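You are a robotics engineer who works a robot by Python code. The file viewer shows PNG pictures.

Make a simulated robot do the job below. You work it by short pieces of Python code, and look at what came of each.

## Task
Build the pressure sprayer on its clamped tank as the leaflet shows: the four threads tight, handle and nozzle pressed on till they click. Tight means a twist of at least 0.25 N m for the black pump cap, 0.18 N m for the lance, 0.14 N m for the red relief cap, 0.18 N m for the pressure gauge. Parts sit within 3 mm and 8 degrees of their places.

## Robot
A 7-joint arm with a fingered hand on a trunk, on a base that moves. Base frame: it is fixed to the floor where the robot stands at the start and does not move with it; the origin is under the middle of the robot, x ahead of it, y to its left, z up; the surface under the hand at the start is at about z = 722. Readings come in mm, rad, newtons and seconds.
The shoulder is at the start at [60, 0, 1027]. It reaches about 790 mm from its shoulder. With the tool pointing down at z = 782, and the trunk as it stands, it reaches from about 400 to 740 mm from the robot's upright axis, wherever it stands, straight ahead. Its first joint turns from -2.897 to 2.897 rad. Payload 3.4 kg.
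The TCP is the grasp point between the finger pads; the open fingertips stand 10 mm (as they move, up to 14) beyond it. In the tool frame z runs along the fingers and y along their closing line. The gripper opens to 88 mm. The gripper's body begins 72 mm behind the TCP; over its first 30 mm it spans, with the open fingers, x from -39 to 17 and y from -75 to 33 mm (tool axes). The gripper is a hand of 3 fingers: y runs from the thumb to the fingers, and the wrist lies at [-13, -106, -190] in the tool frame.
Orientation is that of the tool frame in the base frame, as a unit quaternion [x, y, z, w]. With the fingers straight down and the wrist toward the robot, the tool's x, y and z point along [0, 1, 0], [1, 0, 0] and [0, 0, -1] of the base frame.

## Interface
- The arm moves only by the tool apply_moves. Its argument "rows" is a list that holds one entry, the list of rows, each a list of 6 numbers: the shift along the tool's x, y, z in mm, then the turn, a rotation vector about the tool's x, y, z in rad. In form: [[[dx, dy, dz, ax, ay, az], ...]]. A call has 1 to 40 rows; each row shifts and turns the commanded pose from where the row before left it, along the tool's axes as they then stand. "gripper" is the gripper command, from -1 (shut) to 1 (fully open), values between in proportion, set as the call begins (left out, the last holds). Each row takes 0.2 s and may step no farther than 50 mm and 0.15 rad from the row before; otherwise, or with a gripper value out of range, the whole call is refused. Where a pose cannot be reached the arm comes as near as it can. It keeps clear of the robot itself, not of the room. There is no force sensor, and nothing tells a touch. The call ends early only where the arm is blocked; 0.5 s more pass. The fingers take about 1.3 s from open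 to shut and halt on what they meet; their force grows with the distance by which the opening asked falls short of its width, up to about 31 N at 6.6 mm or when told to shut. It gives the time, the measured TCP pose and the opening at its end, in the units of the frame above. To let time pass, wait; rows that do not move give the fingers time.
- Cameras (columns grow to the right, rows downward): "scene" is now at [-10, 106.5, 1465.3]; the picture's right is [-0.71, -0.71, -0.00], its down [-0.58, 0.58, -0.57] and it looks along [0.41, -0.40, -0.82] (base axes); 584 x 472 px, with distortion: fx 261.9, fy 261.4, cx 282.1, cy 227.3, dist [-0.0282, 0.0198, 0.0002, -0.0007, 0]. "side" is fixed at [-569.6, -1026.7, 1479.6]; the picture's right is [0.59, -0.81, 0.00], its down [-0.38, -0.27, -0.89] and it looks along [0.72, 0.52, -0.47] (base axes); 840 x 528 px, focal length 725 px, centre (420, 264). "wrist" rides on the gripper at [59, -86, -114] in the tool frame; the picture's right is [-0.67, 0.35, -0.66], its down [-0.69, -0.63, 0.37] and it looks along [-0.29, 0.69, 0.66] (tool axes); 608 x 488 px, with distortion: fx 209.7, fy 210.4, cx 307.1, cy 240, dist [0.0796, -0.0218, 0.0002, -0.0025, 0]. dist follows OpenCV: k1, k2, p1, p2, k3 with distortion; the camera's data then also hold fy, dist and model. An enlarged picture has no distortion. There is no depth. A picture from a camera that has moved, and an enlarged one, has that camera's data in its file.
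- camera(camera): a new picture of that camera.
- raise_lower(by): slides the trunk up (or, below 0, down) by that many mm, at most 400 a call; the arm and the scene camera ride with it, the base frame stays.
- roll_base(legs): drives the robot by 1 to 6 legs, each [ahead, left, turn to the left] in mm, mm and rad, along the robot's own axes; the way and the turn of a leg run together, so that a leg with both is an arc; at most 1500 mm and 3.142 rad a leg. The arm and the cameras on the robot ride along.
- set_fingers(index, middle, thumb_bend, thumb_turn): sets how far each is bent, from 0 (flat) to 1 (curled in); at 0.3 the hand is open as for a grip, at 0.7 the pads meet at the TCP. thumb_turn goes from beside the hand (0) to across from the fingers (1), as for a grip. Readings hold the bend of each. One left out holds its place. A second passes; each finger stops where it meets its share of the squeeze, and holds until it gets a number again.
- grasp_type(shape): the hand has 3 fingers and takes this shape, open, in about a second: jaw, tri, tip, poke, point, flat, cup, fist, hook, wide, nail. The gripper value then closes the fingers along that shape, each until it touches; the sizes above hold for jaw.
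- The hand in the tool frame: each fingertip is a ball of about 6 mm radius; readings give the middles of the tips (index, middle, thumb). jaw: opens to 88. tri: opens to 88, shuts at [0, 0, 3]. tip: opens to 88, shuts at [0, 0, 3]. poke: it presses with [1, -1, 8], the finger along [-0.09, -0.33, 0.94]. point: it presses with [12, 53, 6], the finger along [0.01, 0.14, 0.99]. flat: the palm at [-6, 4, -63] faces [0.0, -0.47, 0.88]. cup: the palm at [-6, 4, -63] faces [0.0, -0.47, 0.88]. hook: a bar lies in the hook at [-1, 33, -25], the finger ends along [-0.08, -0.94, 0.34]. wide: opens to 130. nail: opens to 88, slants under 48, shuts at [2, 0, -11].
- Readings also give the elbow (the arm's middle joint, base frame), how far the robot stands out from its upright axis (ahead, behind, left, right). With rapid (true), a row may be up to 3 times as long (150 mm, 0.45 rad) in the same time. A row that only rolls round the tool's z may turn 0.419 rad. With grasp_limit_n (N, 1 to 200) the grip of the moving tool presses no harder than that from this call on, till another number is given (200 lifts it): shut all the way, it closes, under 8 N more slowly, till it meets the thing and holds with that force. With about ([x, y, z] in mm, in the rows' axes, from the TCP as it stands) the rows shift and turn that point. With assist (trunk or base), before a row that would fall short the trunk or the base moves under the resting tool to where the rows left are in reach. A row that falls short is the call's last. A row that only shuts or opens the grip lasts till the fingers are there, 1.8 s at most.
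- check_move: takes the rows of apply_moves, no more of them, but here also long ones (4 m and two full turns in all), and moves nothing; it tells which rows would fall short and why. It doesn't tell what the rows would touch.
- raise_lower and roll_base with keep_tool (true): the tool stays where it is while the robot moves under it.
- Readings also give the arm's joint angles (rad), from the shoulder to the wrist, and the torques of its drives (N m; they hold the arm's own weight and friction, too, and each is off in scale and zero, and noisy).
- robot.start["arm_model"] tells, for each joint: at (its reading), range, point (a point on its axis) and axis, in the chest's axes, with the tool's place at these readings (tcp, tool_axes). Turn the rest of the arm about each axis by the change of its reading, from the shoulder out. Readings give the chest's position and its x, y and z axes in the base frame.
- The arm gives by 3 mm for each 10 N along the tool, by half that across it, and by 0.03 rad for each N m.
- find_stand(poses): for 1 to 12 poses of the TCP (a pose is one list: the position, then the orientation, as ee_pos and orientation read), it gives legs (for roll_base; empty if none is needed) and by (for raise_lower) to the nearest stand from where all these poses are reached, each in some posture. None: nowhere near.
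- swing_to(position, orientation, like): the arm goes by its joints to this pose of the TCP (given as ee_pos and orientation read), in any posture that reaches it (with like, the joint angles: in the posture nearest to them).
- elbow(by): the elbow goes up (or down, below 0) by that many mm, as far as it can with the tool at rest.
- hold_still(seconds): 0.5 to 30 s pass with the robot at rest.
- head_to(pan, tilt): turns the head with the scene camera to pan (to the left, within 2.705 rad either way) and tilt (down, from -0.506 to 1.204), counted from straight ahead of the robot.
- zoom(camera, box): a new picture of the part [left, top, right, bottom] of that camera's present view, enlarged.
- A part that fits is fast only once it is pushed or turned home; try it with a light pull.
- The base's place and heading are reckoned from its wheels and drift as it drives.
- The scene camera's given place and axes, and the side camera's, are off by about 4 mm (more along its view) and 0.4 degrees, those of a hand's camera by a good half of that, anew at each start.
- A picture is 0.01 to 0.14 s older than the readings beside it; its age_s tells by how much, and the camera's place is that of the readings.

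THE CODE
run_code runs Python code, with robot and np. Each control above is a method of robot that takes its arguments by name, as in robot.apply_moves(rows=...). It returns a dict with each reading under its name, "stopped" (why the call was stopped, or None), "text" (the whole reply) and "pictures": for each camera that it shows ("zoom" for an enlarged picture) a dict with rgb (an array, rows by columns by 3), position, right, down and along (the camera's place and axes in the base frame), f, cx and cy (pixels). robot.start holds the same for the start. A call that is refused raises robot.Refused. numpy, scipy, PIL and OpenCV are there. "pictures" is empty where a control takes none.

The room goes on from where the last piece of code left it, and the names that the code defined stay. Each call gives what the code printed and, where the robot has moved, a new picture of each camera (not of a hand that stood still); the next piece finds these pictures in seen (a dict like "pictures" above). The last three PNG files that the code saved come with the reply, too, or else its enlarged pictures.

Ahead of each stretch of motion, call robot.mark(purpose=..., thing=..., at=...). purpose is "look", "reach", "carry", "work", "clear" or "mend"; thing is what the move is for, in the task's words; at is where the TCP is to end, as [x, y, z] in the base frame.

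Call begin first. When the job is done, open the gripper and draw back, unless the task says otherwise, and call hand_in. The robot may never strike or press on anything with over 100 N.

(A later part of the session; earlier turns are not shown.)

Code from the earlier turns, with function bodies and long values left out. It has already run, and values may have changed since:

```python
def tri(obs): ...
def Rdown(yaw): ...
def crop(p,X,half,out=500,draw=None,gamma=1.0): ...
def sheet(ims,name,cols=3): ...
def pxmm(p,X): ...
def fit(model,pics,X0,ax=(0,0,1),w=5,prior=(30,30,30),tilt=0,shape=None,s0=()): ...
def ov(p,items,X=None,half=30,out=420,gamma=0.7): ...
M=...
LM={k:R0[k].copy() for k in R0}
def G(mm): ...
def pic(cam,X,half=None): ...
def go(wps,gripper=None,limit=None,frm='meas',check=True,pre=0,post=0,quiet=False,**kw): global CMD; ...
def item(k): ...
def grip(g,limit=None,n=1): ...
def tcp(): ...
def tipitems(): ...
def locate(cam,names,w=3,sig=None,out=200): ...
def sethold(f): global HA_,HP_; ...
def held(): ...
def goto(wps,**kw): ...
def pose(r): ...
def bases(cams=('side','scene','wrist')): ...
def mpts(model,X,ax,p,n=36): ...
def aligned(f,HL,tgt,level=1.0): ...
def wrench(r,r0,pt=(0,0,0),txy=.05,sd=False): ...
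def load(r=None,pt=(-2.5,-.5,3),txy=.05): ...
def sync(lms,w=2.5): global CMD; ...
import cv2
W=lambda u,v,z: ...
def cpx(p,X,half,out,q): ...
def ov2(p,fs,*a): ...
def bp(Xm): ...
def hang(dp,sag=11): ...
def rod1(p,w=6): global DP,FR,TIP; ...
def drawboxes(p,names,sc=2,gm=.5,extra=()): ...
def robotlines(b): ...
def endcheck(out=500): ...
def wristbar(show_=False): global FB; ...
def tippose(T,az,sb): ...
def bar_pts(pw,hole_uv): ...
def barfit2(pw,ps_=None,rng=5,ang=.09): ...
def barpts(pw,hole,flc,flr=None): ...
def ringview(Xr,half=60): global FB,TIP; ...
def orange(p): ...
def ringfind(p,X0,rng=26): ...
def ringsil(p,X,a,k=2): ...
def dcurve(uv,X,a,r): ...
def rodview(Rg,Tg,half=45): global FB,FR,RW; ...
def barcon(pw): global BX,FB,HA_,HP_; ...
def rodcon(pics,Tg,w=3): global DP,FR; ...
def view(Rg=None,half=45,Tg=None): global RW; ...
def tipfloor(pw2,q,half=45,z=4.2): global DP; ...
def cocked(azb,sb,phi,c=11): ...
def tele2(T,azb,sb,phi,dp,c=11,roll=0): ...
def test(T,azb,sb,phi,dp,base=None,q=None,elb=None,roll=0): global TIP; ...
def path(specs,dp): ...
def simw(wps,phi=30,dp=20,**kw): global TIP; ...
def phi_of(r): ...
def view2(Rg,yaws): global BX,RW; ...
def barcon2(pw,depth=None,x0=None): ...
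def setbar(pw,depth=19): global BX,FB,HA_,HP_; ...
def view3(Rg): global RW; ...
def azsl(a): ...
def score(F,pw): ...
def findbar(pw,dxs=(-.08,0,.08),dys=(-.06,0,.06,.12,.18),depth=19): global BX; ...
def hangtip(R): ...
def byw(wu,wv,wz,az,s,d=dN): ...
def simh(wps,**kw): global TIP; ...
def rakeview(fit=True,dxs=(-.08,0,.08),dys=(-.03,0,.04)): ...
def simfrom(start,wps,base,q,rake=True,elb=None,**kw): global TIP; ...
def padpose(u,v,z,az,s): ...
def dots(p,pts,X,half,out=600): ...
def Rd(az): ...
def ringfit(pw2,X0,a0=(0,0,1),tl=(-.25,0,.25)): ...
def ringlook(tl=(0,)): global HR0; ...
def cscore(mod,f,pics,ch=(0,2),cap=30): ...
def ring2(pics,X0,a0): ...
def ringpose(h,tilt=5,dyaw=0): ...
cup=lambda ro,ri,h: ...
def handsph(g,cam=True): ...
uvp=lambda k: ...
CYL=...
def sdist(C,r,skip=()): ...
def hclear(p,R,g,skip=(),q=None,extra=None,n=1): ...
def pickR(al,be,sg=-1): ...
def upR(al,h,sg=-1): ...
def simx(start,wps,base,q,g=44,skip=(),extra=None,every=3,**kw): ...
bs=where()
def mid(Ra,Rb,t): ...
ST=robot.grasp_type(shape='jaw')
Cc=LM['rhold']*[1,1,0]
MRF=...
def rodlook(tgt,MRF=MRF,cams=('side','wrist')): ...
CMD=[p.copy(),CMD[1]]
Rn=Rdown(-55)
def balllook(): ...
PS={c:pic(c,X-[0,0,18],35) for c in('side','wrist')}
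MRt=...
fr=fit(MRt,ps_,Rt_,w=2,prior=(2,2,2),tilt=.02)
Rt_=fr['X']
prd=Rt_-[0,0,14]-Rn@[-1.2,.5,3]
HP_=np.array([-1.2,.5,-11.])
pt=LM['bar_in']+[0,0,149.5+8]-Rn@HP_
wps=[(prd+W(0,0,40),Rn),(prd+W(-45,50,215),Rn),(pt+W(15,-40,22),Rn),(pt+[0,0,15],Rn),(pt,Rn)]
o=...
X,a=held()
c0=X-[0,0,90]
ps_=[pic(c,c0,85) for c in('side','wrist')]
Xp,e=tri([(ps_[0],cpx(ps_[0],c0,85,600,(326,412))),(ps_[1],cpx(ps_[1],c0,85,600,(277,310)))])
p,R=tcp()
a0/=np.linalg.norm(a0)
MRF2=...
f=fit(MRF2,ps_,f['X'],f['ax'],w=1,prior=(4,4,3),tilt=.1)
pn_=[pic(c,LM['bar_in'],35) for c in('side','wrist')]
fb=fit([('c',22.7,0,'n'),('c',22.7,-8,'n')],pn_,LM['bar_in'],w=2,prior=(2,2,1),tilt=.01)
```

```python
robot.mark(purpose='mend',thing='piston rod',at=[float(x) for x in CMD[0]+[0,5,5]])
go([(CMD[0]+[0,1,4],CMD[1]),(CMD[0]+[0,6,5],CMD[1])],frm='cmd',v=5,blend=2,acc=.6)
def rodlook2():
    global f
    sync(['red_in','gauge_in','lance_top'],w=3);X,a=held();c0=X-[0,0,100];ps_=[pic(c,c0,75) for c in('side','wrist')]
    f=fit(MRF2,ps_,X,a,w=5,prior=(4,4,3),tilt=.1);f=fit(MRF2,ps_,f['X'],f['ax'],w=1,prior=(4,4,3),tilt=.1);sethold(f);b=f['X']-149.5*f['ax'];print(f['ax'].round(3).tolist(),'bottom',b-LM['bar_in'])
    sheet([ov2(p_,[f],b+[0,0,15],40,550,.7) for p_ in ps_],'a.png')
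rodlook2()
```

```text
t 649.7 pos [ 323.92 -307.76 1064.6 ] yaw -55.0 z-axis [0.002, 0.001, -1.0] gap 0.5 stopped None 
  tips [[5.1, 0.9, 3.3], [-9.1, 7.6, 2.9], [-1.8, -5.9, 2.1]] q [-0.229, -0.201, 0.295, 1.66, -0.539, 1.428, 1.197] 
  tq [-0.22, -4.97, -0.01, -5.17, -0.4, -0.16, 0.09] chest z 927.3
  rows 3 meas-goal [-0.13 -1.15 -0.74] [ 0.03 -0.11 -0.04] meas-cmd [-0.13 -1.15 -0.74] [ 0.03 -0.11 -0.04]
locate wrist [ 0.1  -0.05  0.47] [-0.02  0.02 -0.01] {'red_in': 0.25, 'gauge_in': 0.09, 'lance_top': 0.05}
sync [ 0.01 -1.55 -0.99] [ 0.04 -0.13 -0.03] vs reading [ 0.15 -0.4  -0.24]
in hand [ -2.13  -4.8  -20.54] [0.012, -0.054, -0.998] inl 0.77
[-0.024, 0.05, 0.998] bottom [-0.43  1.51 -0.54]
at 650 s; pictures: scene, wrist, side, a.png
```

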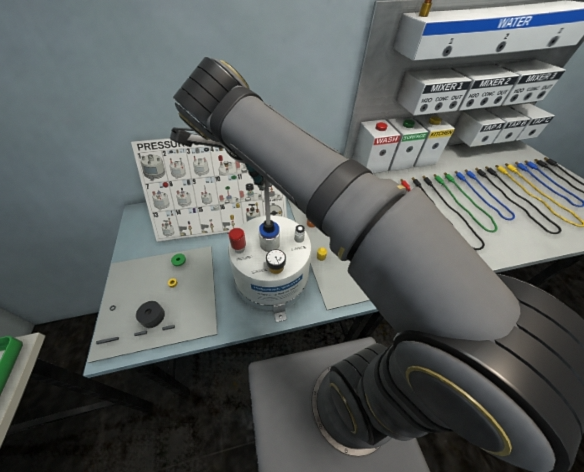

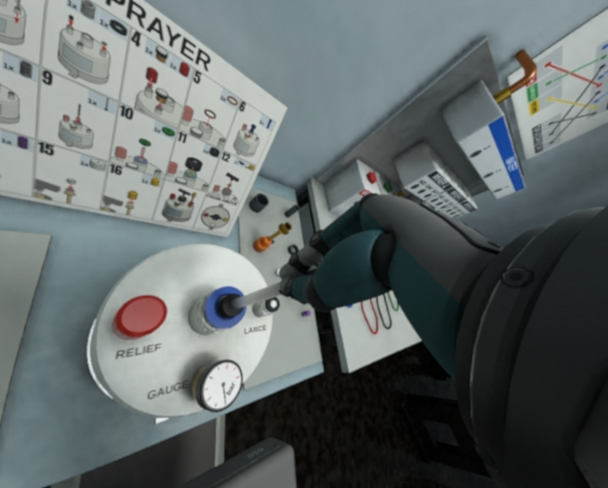

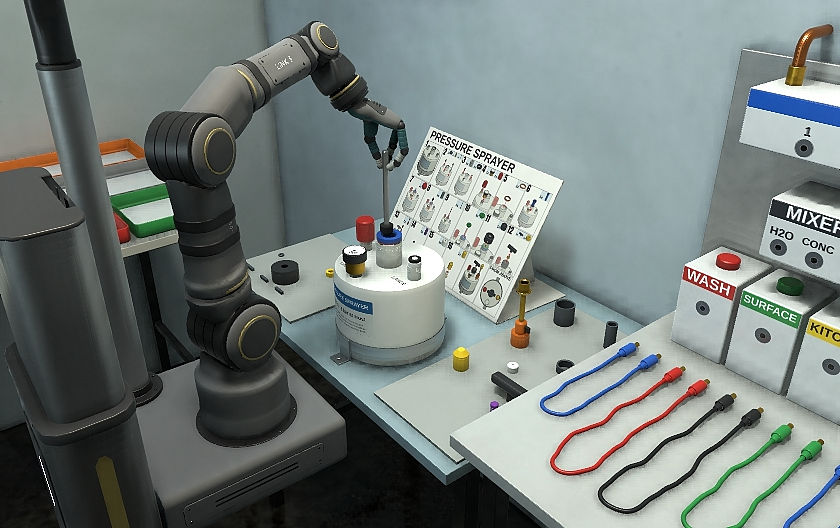

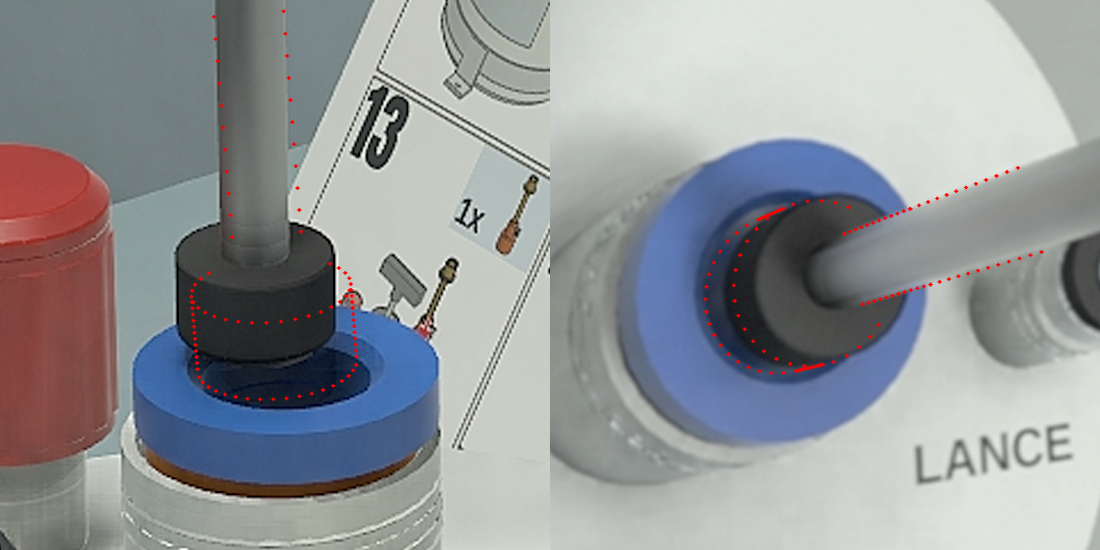

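```python
b=f['X']-149.5*f['ax'];c1=b+[0,0,15];ps_=[pic(c,b+[0,0,50],75) for c in('side','wrist')]
Xp,e=tri([(ps_[0],cpx(ps_[0],c1,40,550,(256,250))),(ps_[1],cpx(ps_[1],c1,40,550,(278,278)))]);p,R=tcp();a0=p+R@[-5,1,3]-Xp;a0/=np.linalg.norm(a0);print(Xp-LM['bar_in'],e,a0)
f=fit(MRF2,ps_,Xp+a0*136.8,a0,w=1.5,prior=(4,4,3),tilt=.1);f=fit(MRF2,ps_,f['X'],f['ax'],w=1,prior=(4,4,3),tilt=.1);sethold(f);print(f['ax'].round(3).tolist(),'bottom',f['X']-149.5*f['ax']-LM['bar_in'])
pz=pic('wrist',p,25)
sheet([ov2(p_,[f],c1,40,450,.7) for p_ in ps_]+[crop(pic('side',p,30),p,30,450,gamma=.6)],'a.png')
```

```text
[-1.41  3.5  18.5 ] [np.float64(0.5470736966278502), np.float64(0.5470736966279355)] [-0.01 -0.01  1.  ]
in hand [ -6.33   1.15 -25.88] [-0.029, 0.006, -1.0] inl 0.77
[-0.023, -0.022, 0.999] bottom [-0.65  5.09  4.64]
at 650 s; pictures: a.png
```

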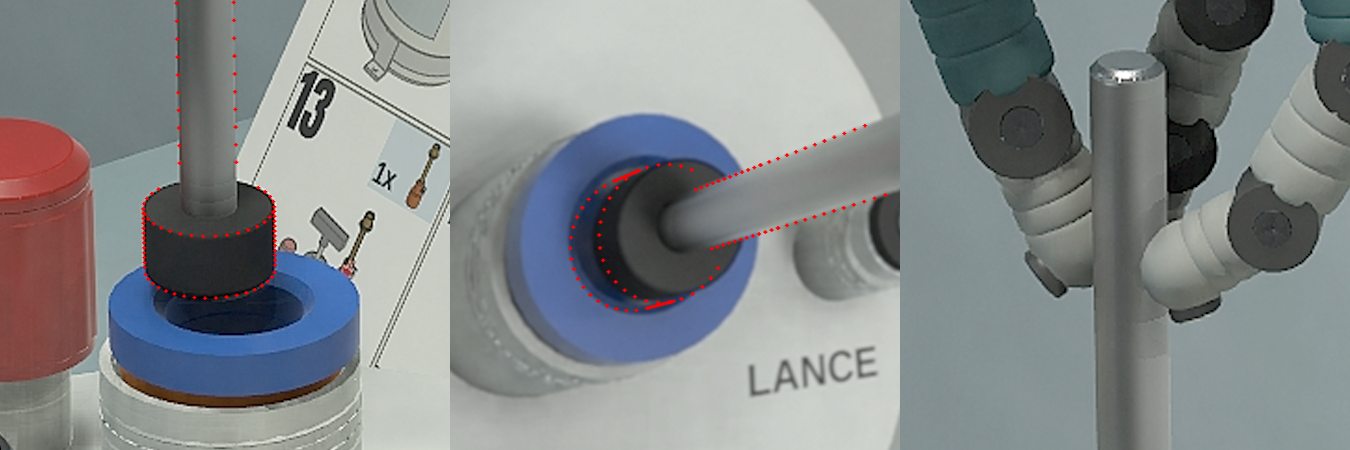

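```python
def gscore(mod,f,pics):
    s=0
    for p_ in pics:
        m=mod[p_['cam']] if isinstance(mod,dict) else mod;uv,nr=mpts(m,f['X'],f['ax'],p_);im=cv2.GaussianBlur(p_['rgb'].astype(np.float32),(0,0),1);k=.7*pxmm(p_,f['X']-100*f['ax'])
        smp=lambda q:im[np.clip(q[:,1].round().astype(int),0,im.shape[0]-1),np.clip(q[:,0].round().astype(int),0,im.shape[1]-1)]
        s+=np.minimum(np.abs(smp(uv+nr*k)-smp(uv-nr*k)).sum(1),70).mean()
    return s
res=[]
for t in(0,1.5,3,4.5,6):
    b=LM['bar_in']+np.array([-.65,5.09,4.64])+t*np.array([-.72,-.52,.47]);a0=p+R@[-5.5,1,3]-b;a0/=np.linalg.norm(a0)
    f=fit(MRF2,ps_,b+149.5*a0,a0,w=1,prior=(4,4,3),tilt=.1);res.append((gscore(MRF2,f,ps_),f));print(t,round(res[-1][0]),f['X']-149.5*f['ax']-LM['bar_in'],f['ax'],round(f['inl'],2))
f=max(res,key=lambda x:x[0])[1];sethold(f)
sheet([ov2(p_,[f],c1,30,500,.7) for p_ in ps_],'a.png')
```

```text
0 107 [-0.61  5.11  4.64] [-0.02 -0.02  1.  ] 0.78
1.5 108 [-0.83  4.96  4.73] [-0.02 -0.02  1.  ] 0.82
3 108 [-0.94  4.89  4.78] [-0.02 -0.02  1.  ] 0.78
4.5 84 [-2.39  3.68  5.71] [-0.02 -0.02  1.  ] 0.84
6 72 [-4.73  1.83  6.95] [ 0. -0.  1.] 0.89
in hand [ -5.8    1.15 -26.04] [-0.023, 0.006, -1.0] inl 0.78
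at 650 s; pictures: a.png
```

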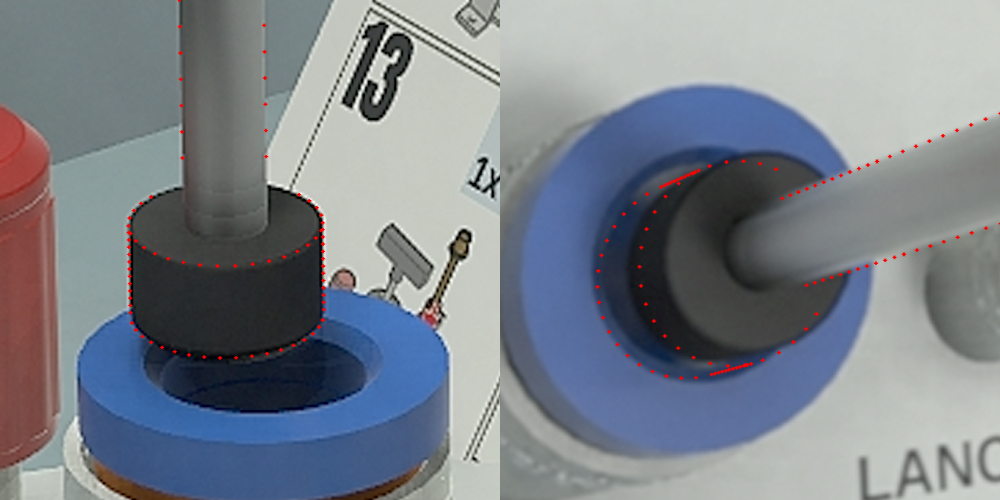

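```python
c1=LM['bar_in']+[0,0,12];ps3=[pic(c,c1,35) for c in('side','scene','wrist')]
print([p_.get('age_s') for p_ in ps3],ST['time'])
sheet([ov2(p_,[f,item('bar_in')],c1,28,600,.7) if p_['cam']!='scene' else ov(p_,[dict(f,model=MRF2['side']),item('bar_in')],c1,28,600,.7) for p_ in ps3],'a.png')
```

```text
[0.108, 0.03, 0.017] 649.7
at 650 s; pictures: a.png
```

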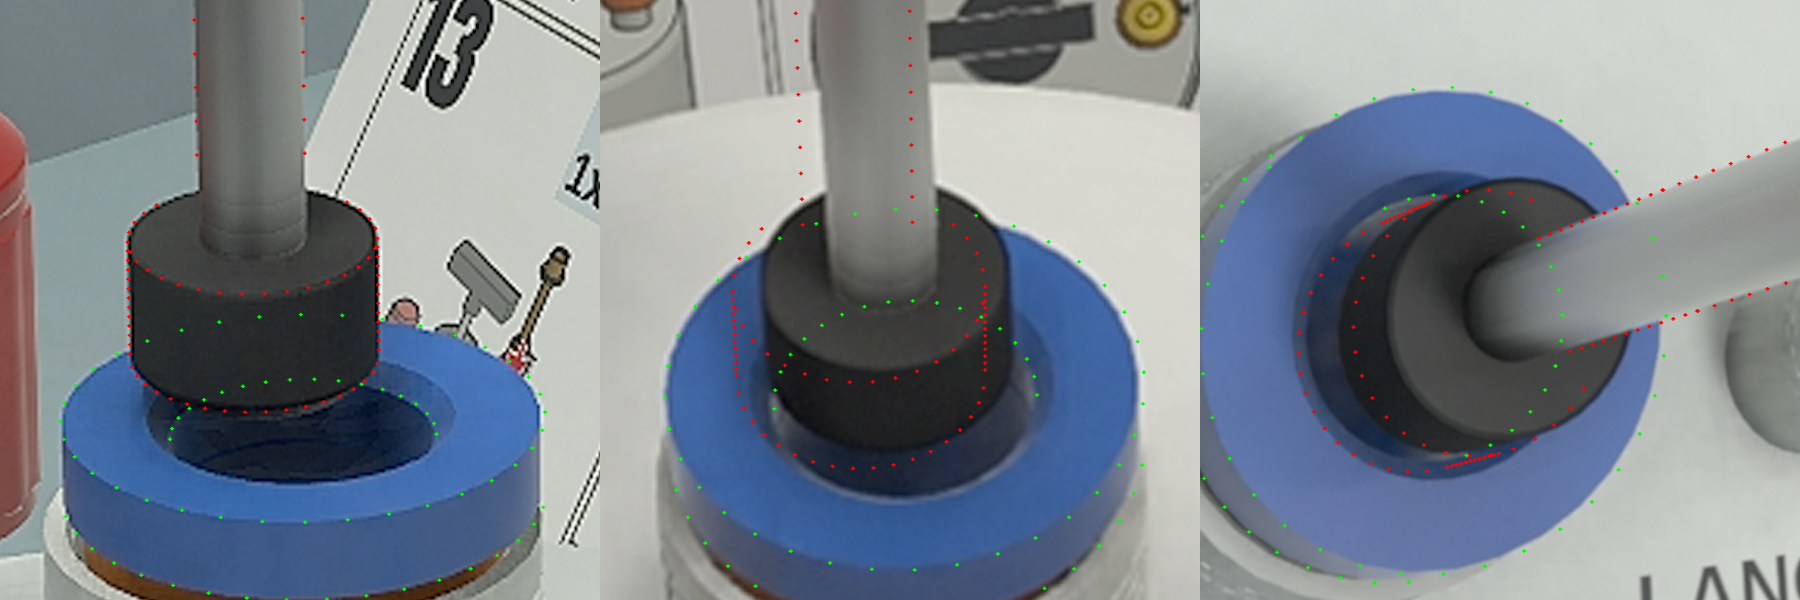

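```python
robot.mark(purpose='carry',thing='piston rod',at=[float(x) for x in CMD[0]+[1.5,-2,-90]])
go([(CMD[0]+[1.5,-2.2,-1.5],CMD[1]),(CMD[0]+[1.8,-2.2,-18],CMD[1])],frm='cmd',v=3.5,blend=1,acc=.3,vend=.9)
bases();c1=LM['bar_in']+[0,0,8];ps3=[pic(c,c1,35) for c in('side','scene','wrist')]
sheet([crop(p_,c1,30,450,gamma=.7) for p_ in ps3],'a.png')
```

```text
t 652.3 pos [ 325.51 -309.46 1045.2 ] yaw -54.9 z-axis [-0.001, 0.002, -1.0] gap 0.5 stopped None 
  tips [[5.1, 0.9, 3.3], [-9.1, 7.6, 2.9], [-1.8, -5.9, 2.1]] q [-0.223, -0.209, 0.291, 1.726, -0.541, 1.374, 1.22] 
  tq [0.14, -4.03, -0.22, -5.0, -0.46, -0.3, 0.12] chest z 927.3
  rows 7 meas-goal [-0.36  0.89 -1.16] [0.11 0.03 0.07] meas-cmd [-0.36  0.89 -1.16] [0.11 0.03 0.07]
at 652 s; pictures: scene, wrist, side, a.png
```

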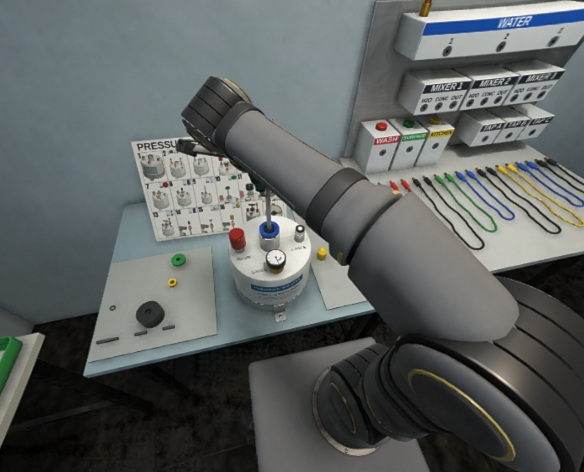

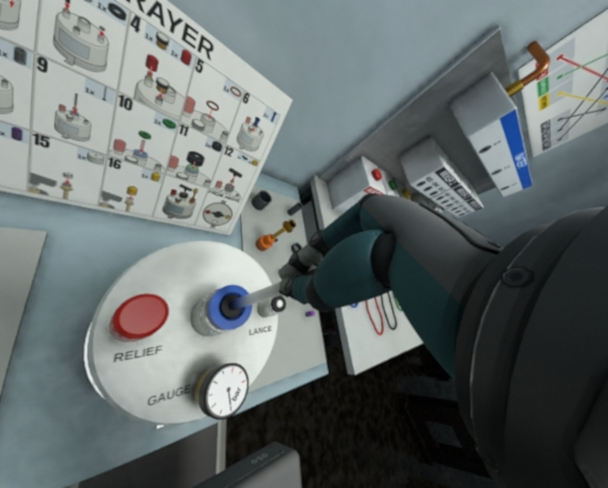

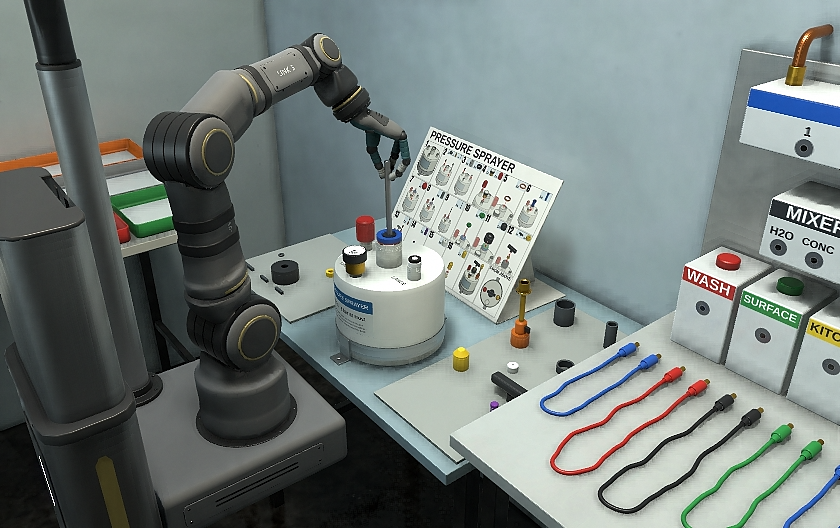

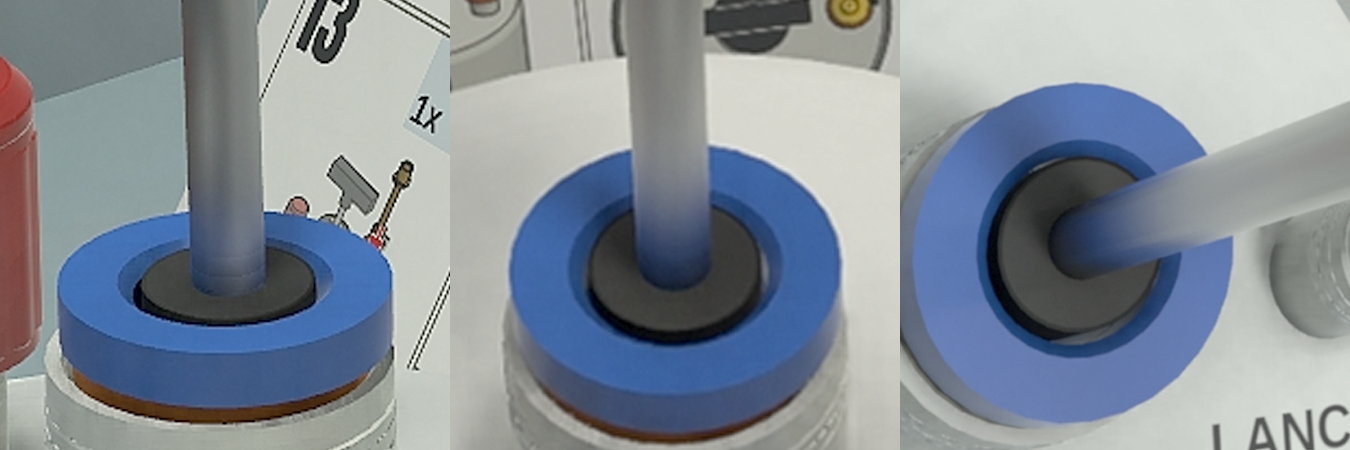

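```python
p,R=tcp();pe=np.r_[(LM['bar_in']-Rn@[-5.8,1.1,0])[:2],p[2]-72.3]
goto([(pe,Rn)],v=18,vend=.15)
robot.mark(purpose='clear',thing='piston rod',at=[float(x) for x in pe+[0,0,50]])
grip(G(30))
sync(['red_in','gauge_in','lance_top'],w=3)
X=LM['bar_in']+[0,0,64];MRi={'side':[('c',4.9,-.8,(80,280)),('s',5,-2,-18),('s',5,-40,-62)],'scene':[('s',5,-40,-62)],'wrist':[('s',5,-42,-60)]}
ps_=[pic(c,X-[0,0,30],50) for c in('side','wrist')];fr=fit(MRi,ps_,X,w=4,prior=(4,4,4),tilt=.1);print(fr['X']-LM['bar_in'],fr['ax'],fr['inl'])
sheet([ov2(p_,[fr],X-[0,0,30],50,550,.7) for p_ in ps_],'a.png')
```

```text
t 654.2 pos [ 328.8  -311.08  976.7 ] yaw -55.0 z-axis [0.0, 0.0, -1.0] gap 0.6 stopped None 
  tips [[5.1, 0.9, 3.3], [-9.1, 7.6, 2.9], [-1.8, -5.9, 2.1]] q [-0.218, -0.215, 0.307, 1.96, -0.574, 1.183, 1.354] 
  tq [0.21, -3.57, -0.37, -4.37, -0.33, -0.17, 0.08] chest z 927.4
  rows 8 meas-goal [0.82 0.06 2.64] [ 0.    0.   -0.04] meas-cmd [0.82 0.06 2.64] [ 0.    0.   -0.04]
t 655.8 pos [ 327.5  -310.68  974.6 ] yaw -55.0 z-axis [0.0, 0.0, -1.0] gap 29.6 stopped None 
  tips [[4.3, 21.1, 3.4], [-8.6, 21.3, 3.5], [0.1, -20.8, 1.9]] q [-0.218, -0.215, 0.307, 1.962, -0.574, 1.182, 1.354] 
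  tq [0.11, -4.46, -0.31, -4.95, -0.38, -0.14, 0.07] chest z 927.3
locate wrist [ 0.22 -0.38  0.21] [-0.08  0.02 -0.02] {'red_in': 0.34, 'gauge_in': 0.14, 'lance_top': 0.07}
sync [0.07 0.12 0.7 ] [-0.   -0.07  0.01] vs reading [ 0.54 -0.35  0.15]
[ 0.38  0.17 62.08] [-0.01 -0.01  1.  ] 0.9347826086956522
at 656 s; pictures: scene, wrist, side, a.png
```

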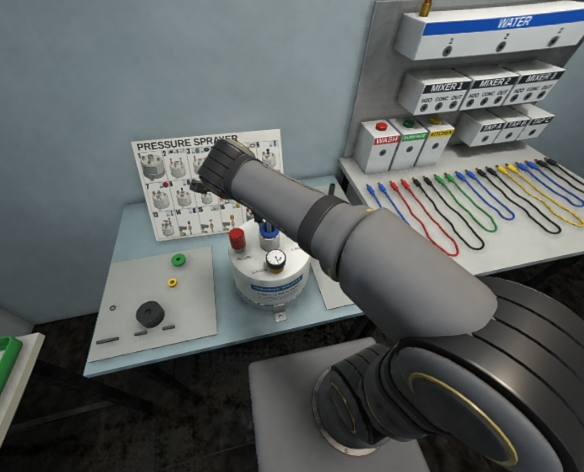

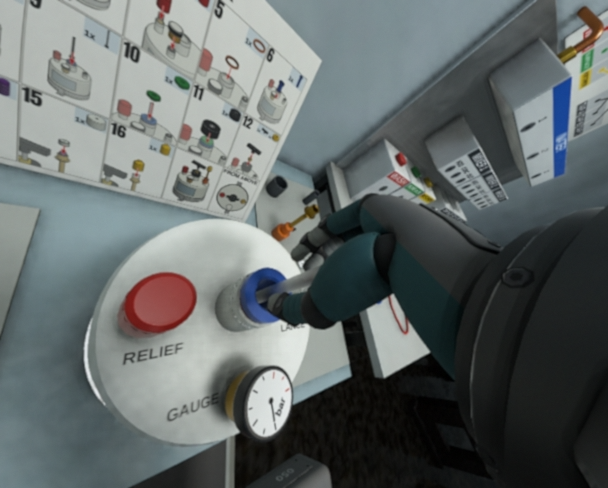

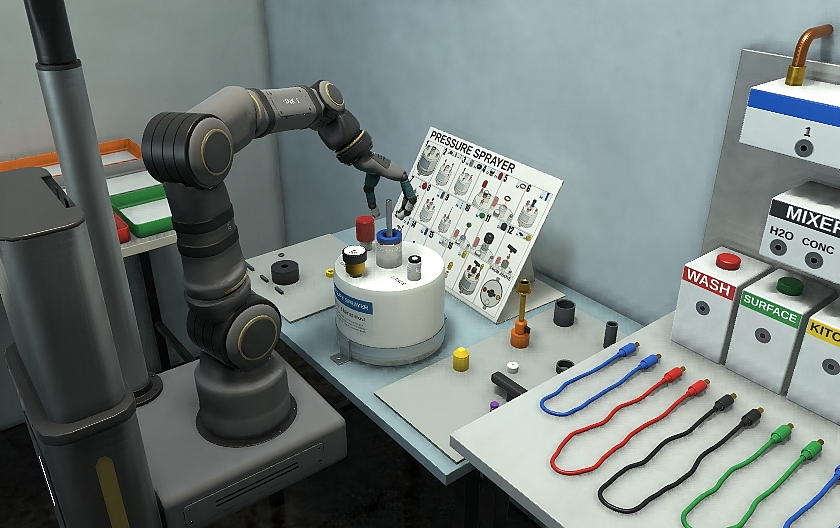

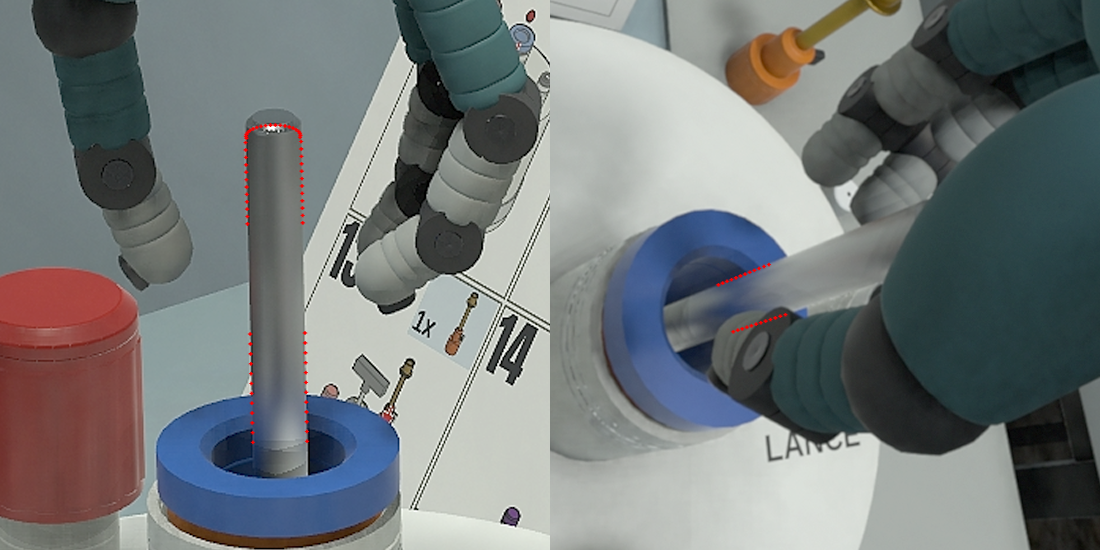

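```python
LM['rod_in']=np.r_[fr['X'][:2],LM['bar_in'][2]+65];CYL['rod']=(*uvp('rod_in')[:2],5,1002)
def goto(wps,**kw):
    """waypoints are true tool poses; the offset between command and true pose is taken from the last located picture, if the hand has not moved since"""
    p,R=tcp();dp=CMD[0]-p
    if np.linalg.norm(p-pose(ST)[0])>4:dp=np.zeros(3);print('(stale location: no offset used)')
    go([(np.array(a,float)+dp,b) for a,b in wps],frm='cmd',**kw)
Gt=LM['green'];Rg=Rdown(-25);pg=Gt-[0,0,4]-Rg@[-1.5,.3,3]
p,R=tcp()
wps=[(p+[0,0,48],Rn),(W(455,-60,1010),mid(Rn,Rg,.6)),(pg+[0,0,110],Rg),(pg+[0,0,17],Rg)]
o=simx(CMD,wps,bs,np.array(ST['joint angles']),g=54,v=42,blend=[10,80,50,5],every=2)
assert max(x[1] for x in o)<1 and min(x[0][0] for x in o)>5
robot.mark(purpose='reach',thing='green guide',at=[float(x) for x in pg])
goto(wps,gripper=G(54),limit=200,v=42,blend=[10,80,50,5])
sync(['green','yring_top'],w=3)
ps_=[pic(c,Gt,40) for c in('scene','wrist')];sheet([ov(p_,[item('green')]+tipitems(),Gt,40,450,.7) for p_ in ps_],'a.png')
```

```text
rows 14 min clear (12, 'tip', 'green') max err 0.0 q end [-0.6   0.81  0.33  1.37 -1.07  0.88  1.61] limit margin [2.26 1.24 2.11 0.64 1.79 0.7  1.39] min|q6| 0.88
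   [(22, 'tip', 'rod'), (31, 'tip', 'rod'), (74, 'tip', 'red'), (105, 'tip', 'red'), (123, 'hand', 'red'), (88, 'tip', 'green'), (23, 'tip', 'green'), (12, 'tip', 'green')]
t 659.1 pos [497.29 -95.7  755.6 ] yaw -25.1 z-axis [-0.002, -0.001, -1.0] gap 52.8 stopped None 
  tips [[4.9, 32.3, 3.2], [-11.1, 33.2, 2.7], [0.2, -34.0, 2.9]] q [-0.586, 0.817, 0.363, 1.361, -1.094, 0.89, 1.618] 
  tq [-0.02, -12.93, 1.19, -4.52, -0.39, -0.11, 0.11] chest z 927.9
  rows 14 meas-goal [ 0.25  0.7  -2.28] [-0.06  0.1  -0.06] meas-cmd [ 0.25  0.71 -2.27] [-0.06  0.1  -0.06]
locate wrist [ 1.11 -0.66  0.04] [-0.04 -0.08 -0.01] {'green': 0.13, 'yring_top': 0.05}
sync [ 0.99 -0.05 -1.18] [-0.12  0.03 -0.07] vs reading [ 0.74 -0.76  1.09]
at 659 s; pictures: scene, wrist, side, a.png
```

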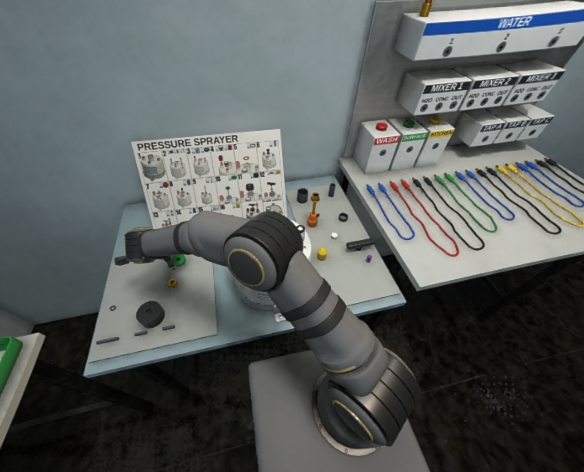

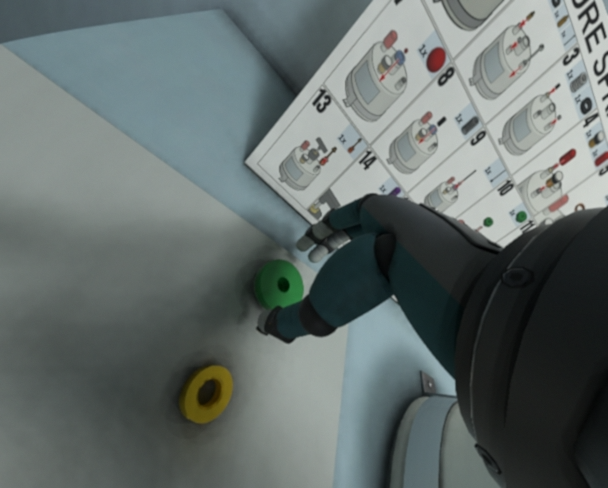

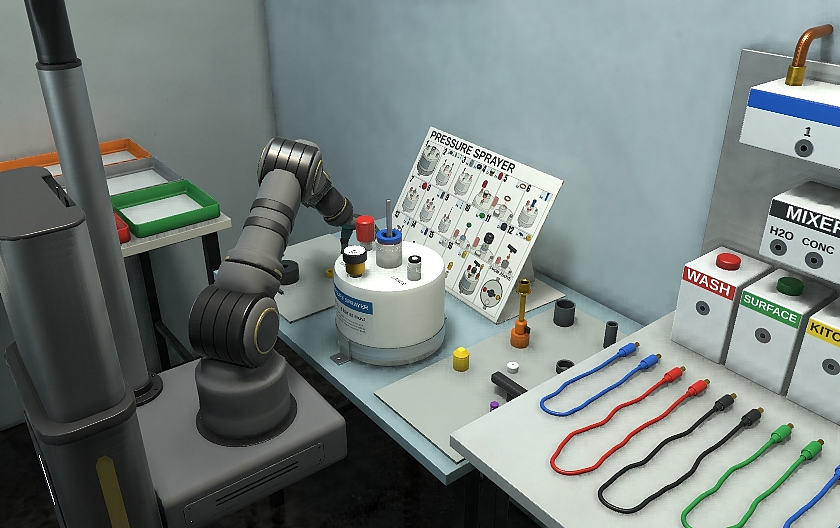

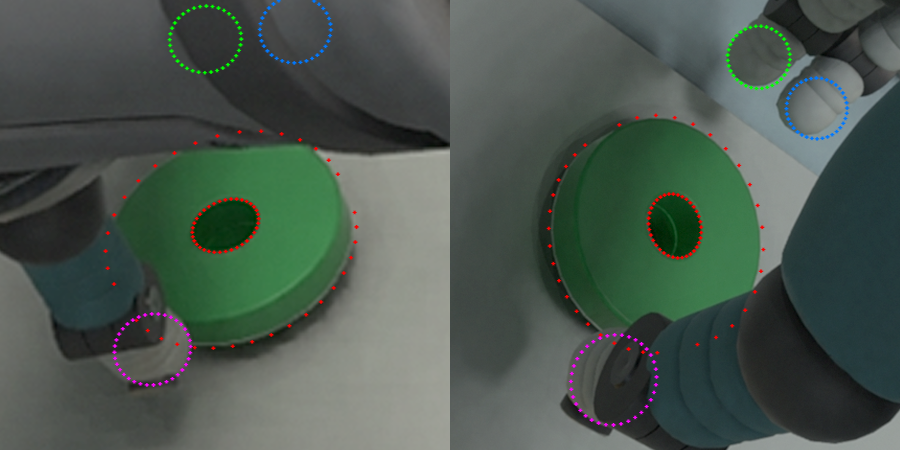

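```python
goto([(pg,Rg)],v=8,vend=.3)
grip(G(31))
bases(('wrist',));locate('wrist',['yring_top']);p,R=tcp();pw=pic('wrist',Gt,30)
MG={'side':[('c',20,-.7,(-55,55)),('c',20,-7.3,(-55,55)),('c',5.7,0,'a'),('c',11.8,-15.7,(-60,60))],'wrist':[('c',5.7,0,'a'),('c',19.7,0,(-170,-25)),('c',20,-7.3,(-80,-15))]}
f=fit(MG,[pw],Gt,w=2,prior=(2,2,.5),tilt=.03);sethold(f);HA_=np.array([0,0,-1.])
pt=LM['rod_in']+[0,0,15.7+6]-Rn@HP_
wps=[(pg+W(0,0,110),Rg),(W(460,-50,1040),mid(Rg,Rn,.6)),(pt+[0,0,24],Rn),(pt,Rn)]
del CYL['green']
o=simx(CMD,wps,bs,np.array(ST['joint angles']),g=40,extra=np.array([[-1.5,.5,2,13.]]),v=42,blend=[40,80,14,5],every=2)
assert max(x[1] for x in o)<1 and ST['finger_gap']>31
robot.mark(purpose='carry',thing='green guide',at=[float(x) for x in pt-[0,0,78]])
goto(wps,v=42,blend=[40,80,14,5],acc=.28,vend=.25)
sync(['red_in','gauge_in','lance_top'],w=3)
X,a=held();PS={c:pic(c,X-[0,0,15],40) for c in('side','wrist')}
f=fit(MG,list(PS.values()),X,a,w=2.5,prior=(3,3,3),tilt=.2);f=fit(MG,list(PS.values()),f['X'],f['ax'],w=1,prior=(3,3,3),tilt=.2);sethold(f);print(f['ax'],'bottom',f['X']-15.7*f['ax']-LM['rod_in'])
RI=dict(X=LM['rod_in'],ax=(0,0,1),model=[('c',4.9,-.8,'a'),('s',5,-2,-55)])
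sheet([ov2(p_,[f,RI],X-[0,0,15],35,600,.7) for p_ in PS.values()],'a.png')
```

```text
t 660.5 pos [496.08 -96.3  741.  ] yaw -25.1 z-axis [0.0, 0.0, -1.0] gap 52.8 stopped None 
  tips [[4.9, 32.3, 3.2], [-11.1, 33.2, 2.7], [0.2, -34.0, 2.9]] q [-0.599, 0.843, 0.346, 1.37, -1.115, 0.864, 1.653] 
  tq [0.21, -14.01, 1.17, -4.13, -0.39, -0.07, 0.11] chest z 927.8
  rows 5 meas-goal [-0.96  0.11  0.12] [ 0.    0.   -0.06] meas-cmd [-0.96  0.11  0.12] [ 0.    0.   -0.06]
t 662.0 pos [496.38 -96.3  741.2 ] yaw -25.1 z-axis [0.0, 0.0, -1.0] gap 29.8 stopped None 
  tips [[4.0, 21.9, 2.6], [-9.3, 22.3, 2.6], [0.1, -22.4, 1.6]] q [-0.599, 0.843, 0.346, 1.37, -1.115, 0.866, 1.653] 
  tq [-0.01, -13.28, 1.37, -4.5, -0.32, 0.01, 0.07] chest z 927.8
locate wrist [-0.05 -0.56  0.24] [-0.04 -0.   -0.01] {'yring_top': 0.05}
in hand [-3.06  0.33 -1.41] [-0.027, 0.022, -0.999] inl 0.88
rows 14 min clear (4, 'part', 'rod') max err 0.0 q end [-0.26 -0.23  0.26  1.83 -0.56  1.3   1.27] limit margin [2.27 1.24 2.1  0.74 1.77 0.54 1.38] min|q6| 0.88
   [(14, 'part', 'matL'), (84, 'part', 'matL'), (133, 'hand', 'red'), (123, 'part', 'red'), (101, 'part', 'red'), (59, 'tip', 'rod'), (19, 'part', 'rod'), (4, 'part', 'rod')]
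Traceback (most recent call last):
  File "code284", line 10, in <module>
    assert max(x[1] for x in o)<1 and ST['finger_gap']>31
           ^^^^^^^^^^^^^^^^^^^^^^^^^^^^^^^^^^^^^^^^^^^^^^
AssertionError
at 662 s; pictures: scene, wrist, side, 2285_zoom.png, 2286_zoom.png
```

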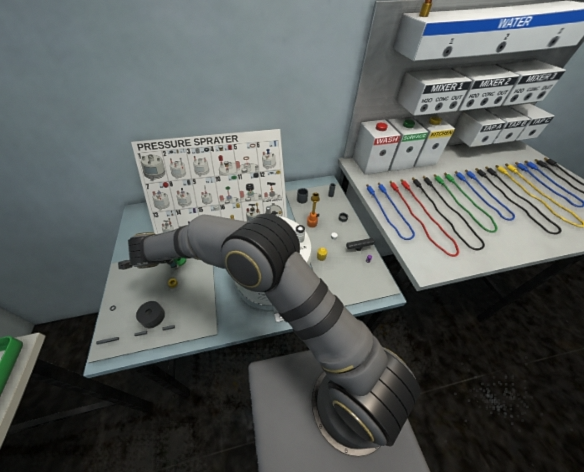

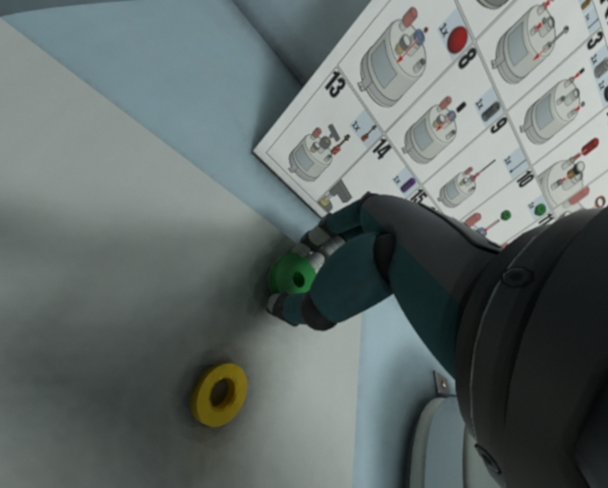

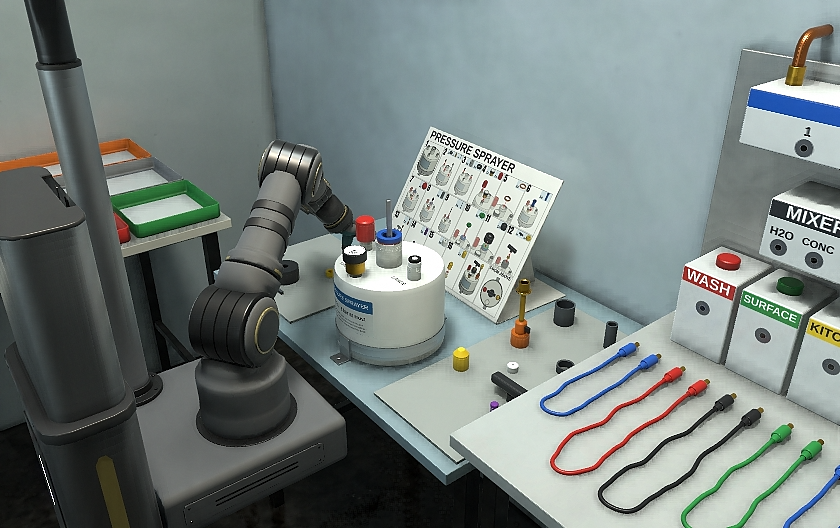

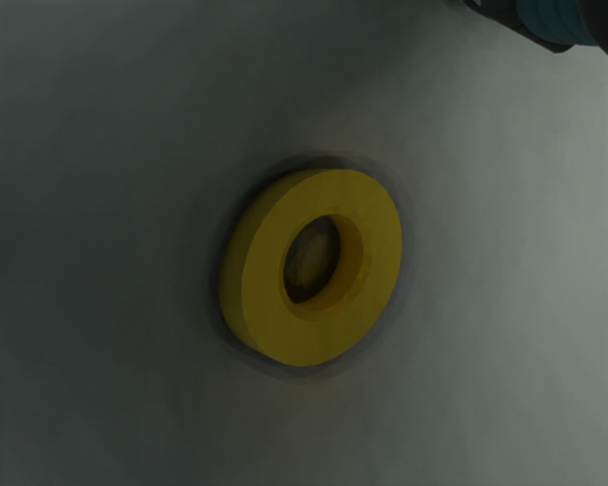

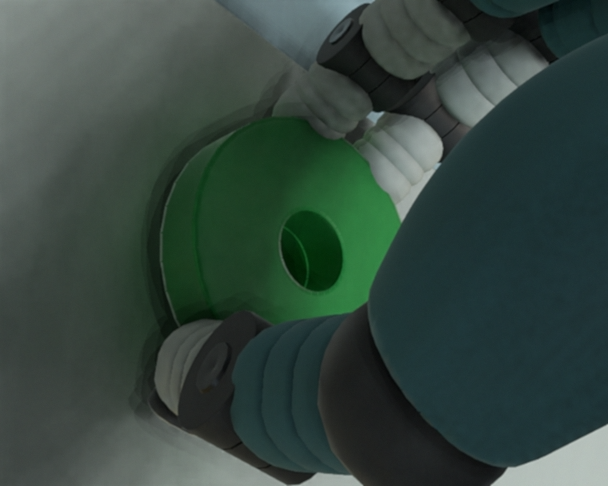

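```python
robot.mark(purpose='carry',thing='green guide',at=[float(x) for x in pt-[0,0,78]])
goto(wps,v=42,blend=[40,80,14,5],acc=.28,vend=.25)
sync(['red_in','gauge_in','lance_top'],w=3)
X,a=held();PS={c:pic(c,X-[0,0,15],40) for c in('side','wrist')}
f=fit(MG,list(PS.values()),X,a,w=2.5,prior=(3,3,3),tilt=.2);f=fit(MG,list(PS.values()),f['X'],f['ax'],w=1,prior=(3,3,3),tilt=.2);sethold(f);print(f['ax'],'bottom',f['X']-15.7*f['ax']-LM['rod_in'])
RI=dict(X=LM['rod_in'],ax=(0,0,1),model=[('c',4.9,-.8,'a'),('s',5,-2,-55)])
sheet([ov2(p_,[f,RI],X-[0,0,15],35,600,.7) for p_ in PS.values()],'a.png')
```

```text
t 665.6 pos [ 325.2  -312.36 1022.2 ] yaw -54.9 z-axis [-0.001, 0.002, -1.0] gap 32.1 stopped None 
  tips [[4.7, 20.2, 3.2], [-8.6, 23.2, 2.9], [0.7, -22.6, 3.2]] q [-0.225, -0.227, 0.284, 1.824, -0.545, 1.3, 1.258] 
  tq [0.05, -3.96, -0.25, -4.88, -0.42, -0.21, 0.08] chest z 927.9
  rows 15 meas-goal [-0.95  0.17  1.13] [0.11 0.03 0.07] meas-cmd [-0.95  0.16  1.12] [0.11 0.03 0.07]
locate wrist [ 0.08 -0.14  0.64] [-0.   -0.04 -0.02] {'red_in': 0.03, 'gauge_in': 0.04, 'lance_top': 0.03}
sync [-0.76 -0.44  0.86] [0.08 0.02 0.04] vs reading [ 0.19 -0.6  -0.26]
in hand [-2.88 -0.3  -1.14] [0.017, 0.002, -1.0] inl 0.83
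[0.02 0.01 1.  ] bottom [-1.27 -0.17  6.23]
at 666 s; pictures: scene, wrist, side, a.png
```

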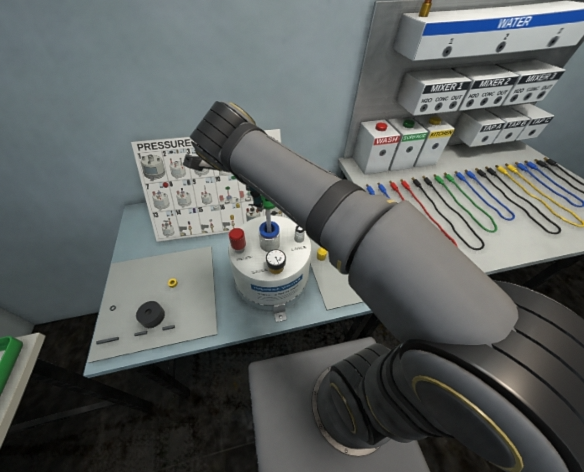

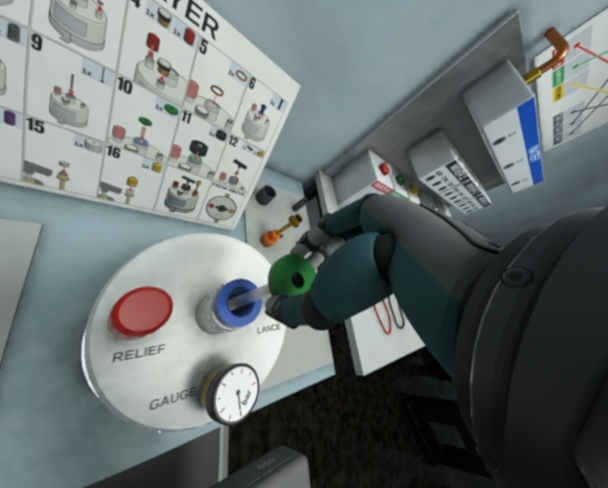

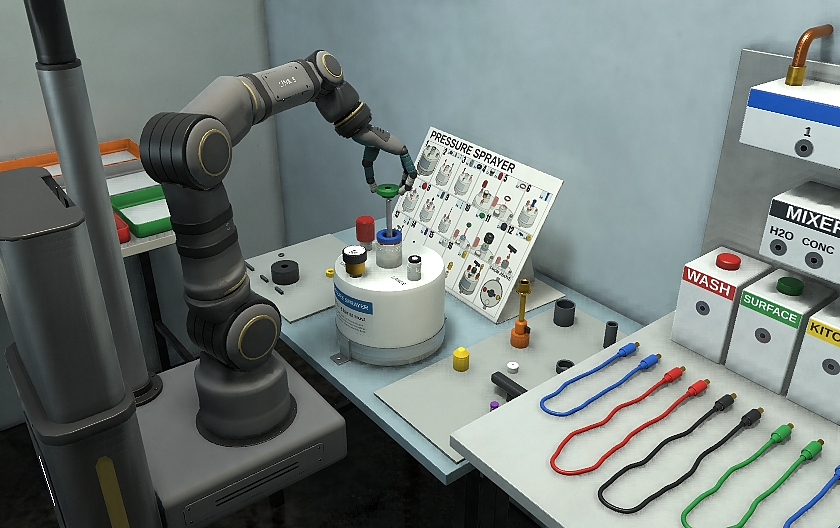

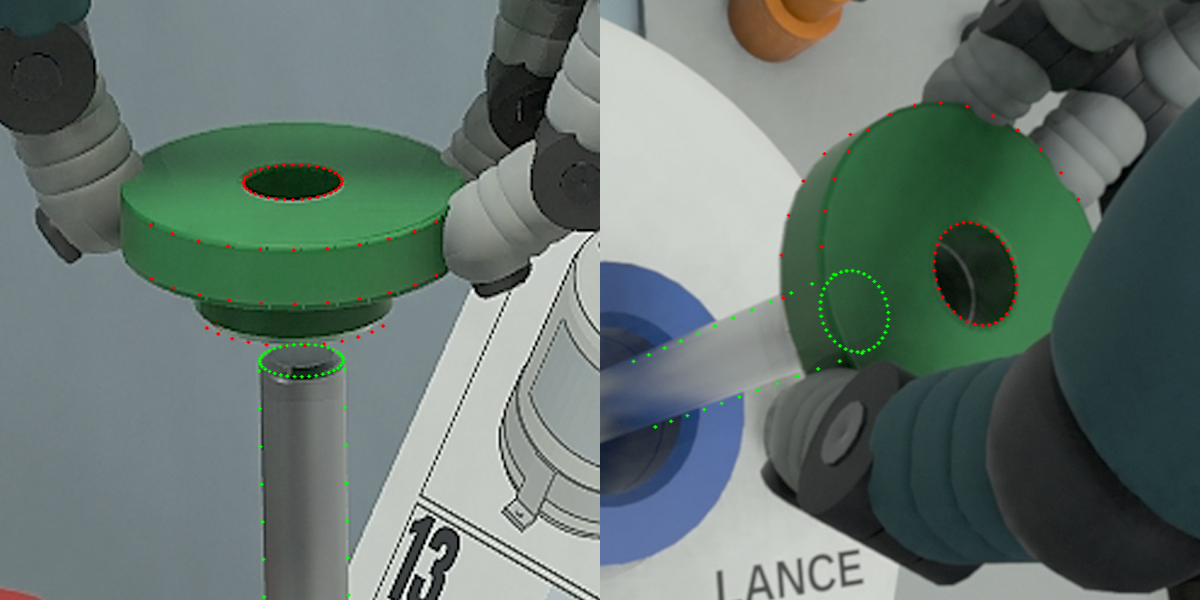

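```python
r0=ST;p1,R1_=aligned(f,15.7,LM['rod_in']+[.6,0,2.5],.8)
go([(p1,R1_),(p1-[0,0,14],R1_)],frm='cmd',v=4,blend=1.5,vend=.9,quiet=True);print('load',wrench(ST,r0))
ps=pic('side',LM['rod_in'],35);sheet([crop(ps,LM['rod_in'],35,400)],'b.png')
assert wrench(ST,r0)[2]<4
p2,_=aligned(f,15.7,LM['bar_in']+[0,0,-7.7+.5],.8) if False else (p1+np.r_[(LM['bar_in']-LM['rod_in'])[:2]-[.6,0],-(2.5+65+7.7-.3)],0)
go([(p2,R1_)],frm='cmd',v=16,vend=.15);print('load',wrench(ST,r0))
sync(['red_in','gauge_in','lance_top'],w=3)
X=LM['bar_in']+[0,0,8];PS={c:pic(c,X,40) for c in('side','wrist')}
MG2={'side':MG['side'][:2],'wrist':MG['wrist'][1:]}
f=fit(MG2,list(PS.values()),X,w=2.5,prior=(2,2,3),tilt=.05);print(f['X']-LM['bar_in'],f['ax'])
sheet([ov2(p_,[f],X,40,600,.7) for p_ in PS.values()],'a.png')
```

```text
load [ 0.37 -0.07 -0.2  -0.01  0.   -0.03]
t 669.7 pos [ 326.49 -313.67  943.4 ] yaw -54.9 z-axis [0.012, 0.002, -1.0] gap 32.5 stopped None 
  tips [[4.7, 20.2, 3.2], [-8.6, 23.2, 2.9], [-0.6, -23.5, 2.9]] q [-0.215, -0.218, 0.309, 2.068, -0.602, 1.086, 1.426] 
  tq [-0.02, -3.76, -0.18, -4.21, -0.07, 0.03, 0.05] chest z 927.9
  rows 8 meas-goal [ 0.39 -0.63  0.05] [-0.21  0.03  0.07] meas-cmd [ 0.39 -0.63  0.05] [-0.21  0.03  0.07]
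load [ 1.53 -0.69  1.08 -0.01 -0.    0.03]
locate wrist [ 0.25  0.34 -0.31] [ 0.02 -0.01  0.01] {'red_in': 0.04, 'gauge_in': 0.09, 'lance_top': 0.03}
sync [-0.13 -0.54  0.3 ] [-0.21  0.05  0.06] vs reading [-0.52  0.09  0.25]
[-0.63 -0.43  8.46] [0.01 0.01 1.  ]
at 670 s; pictures: scene, wrist, side, b.png, a.png
```

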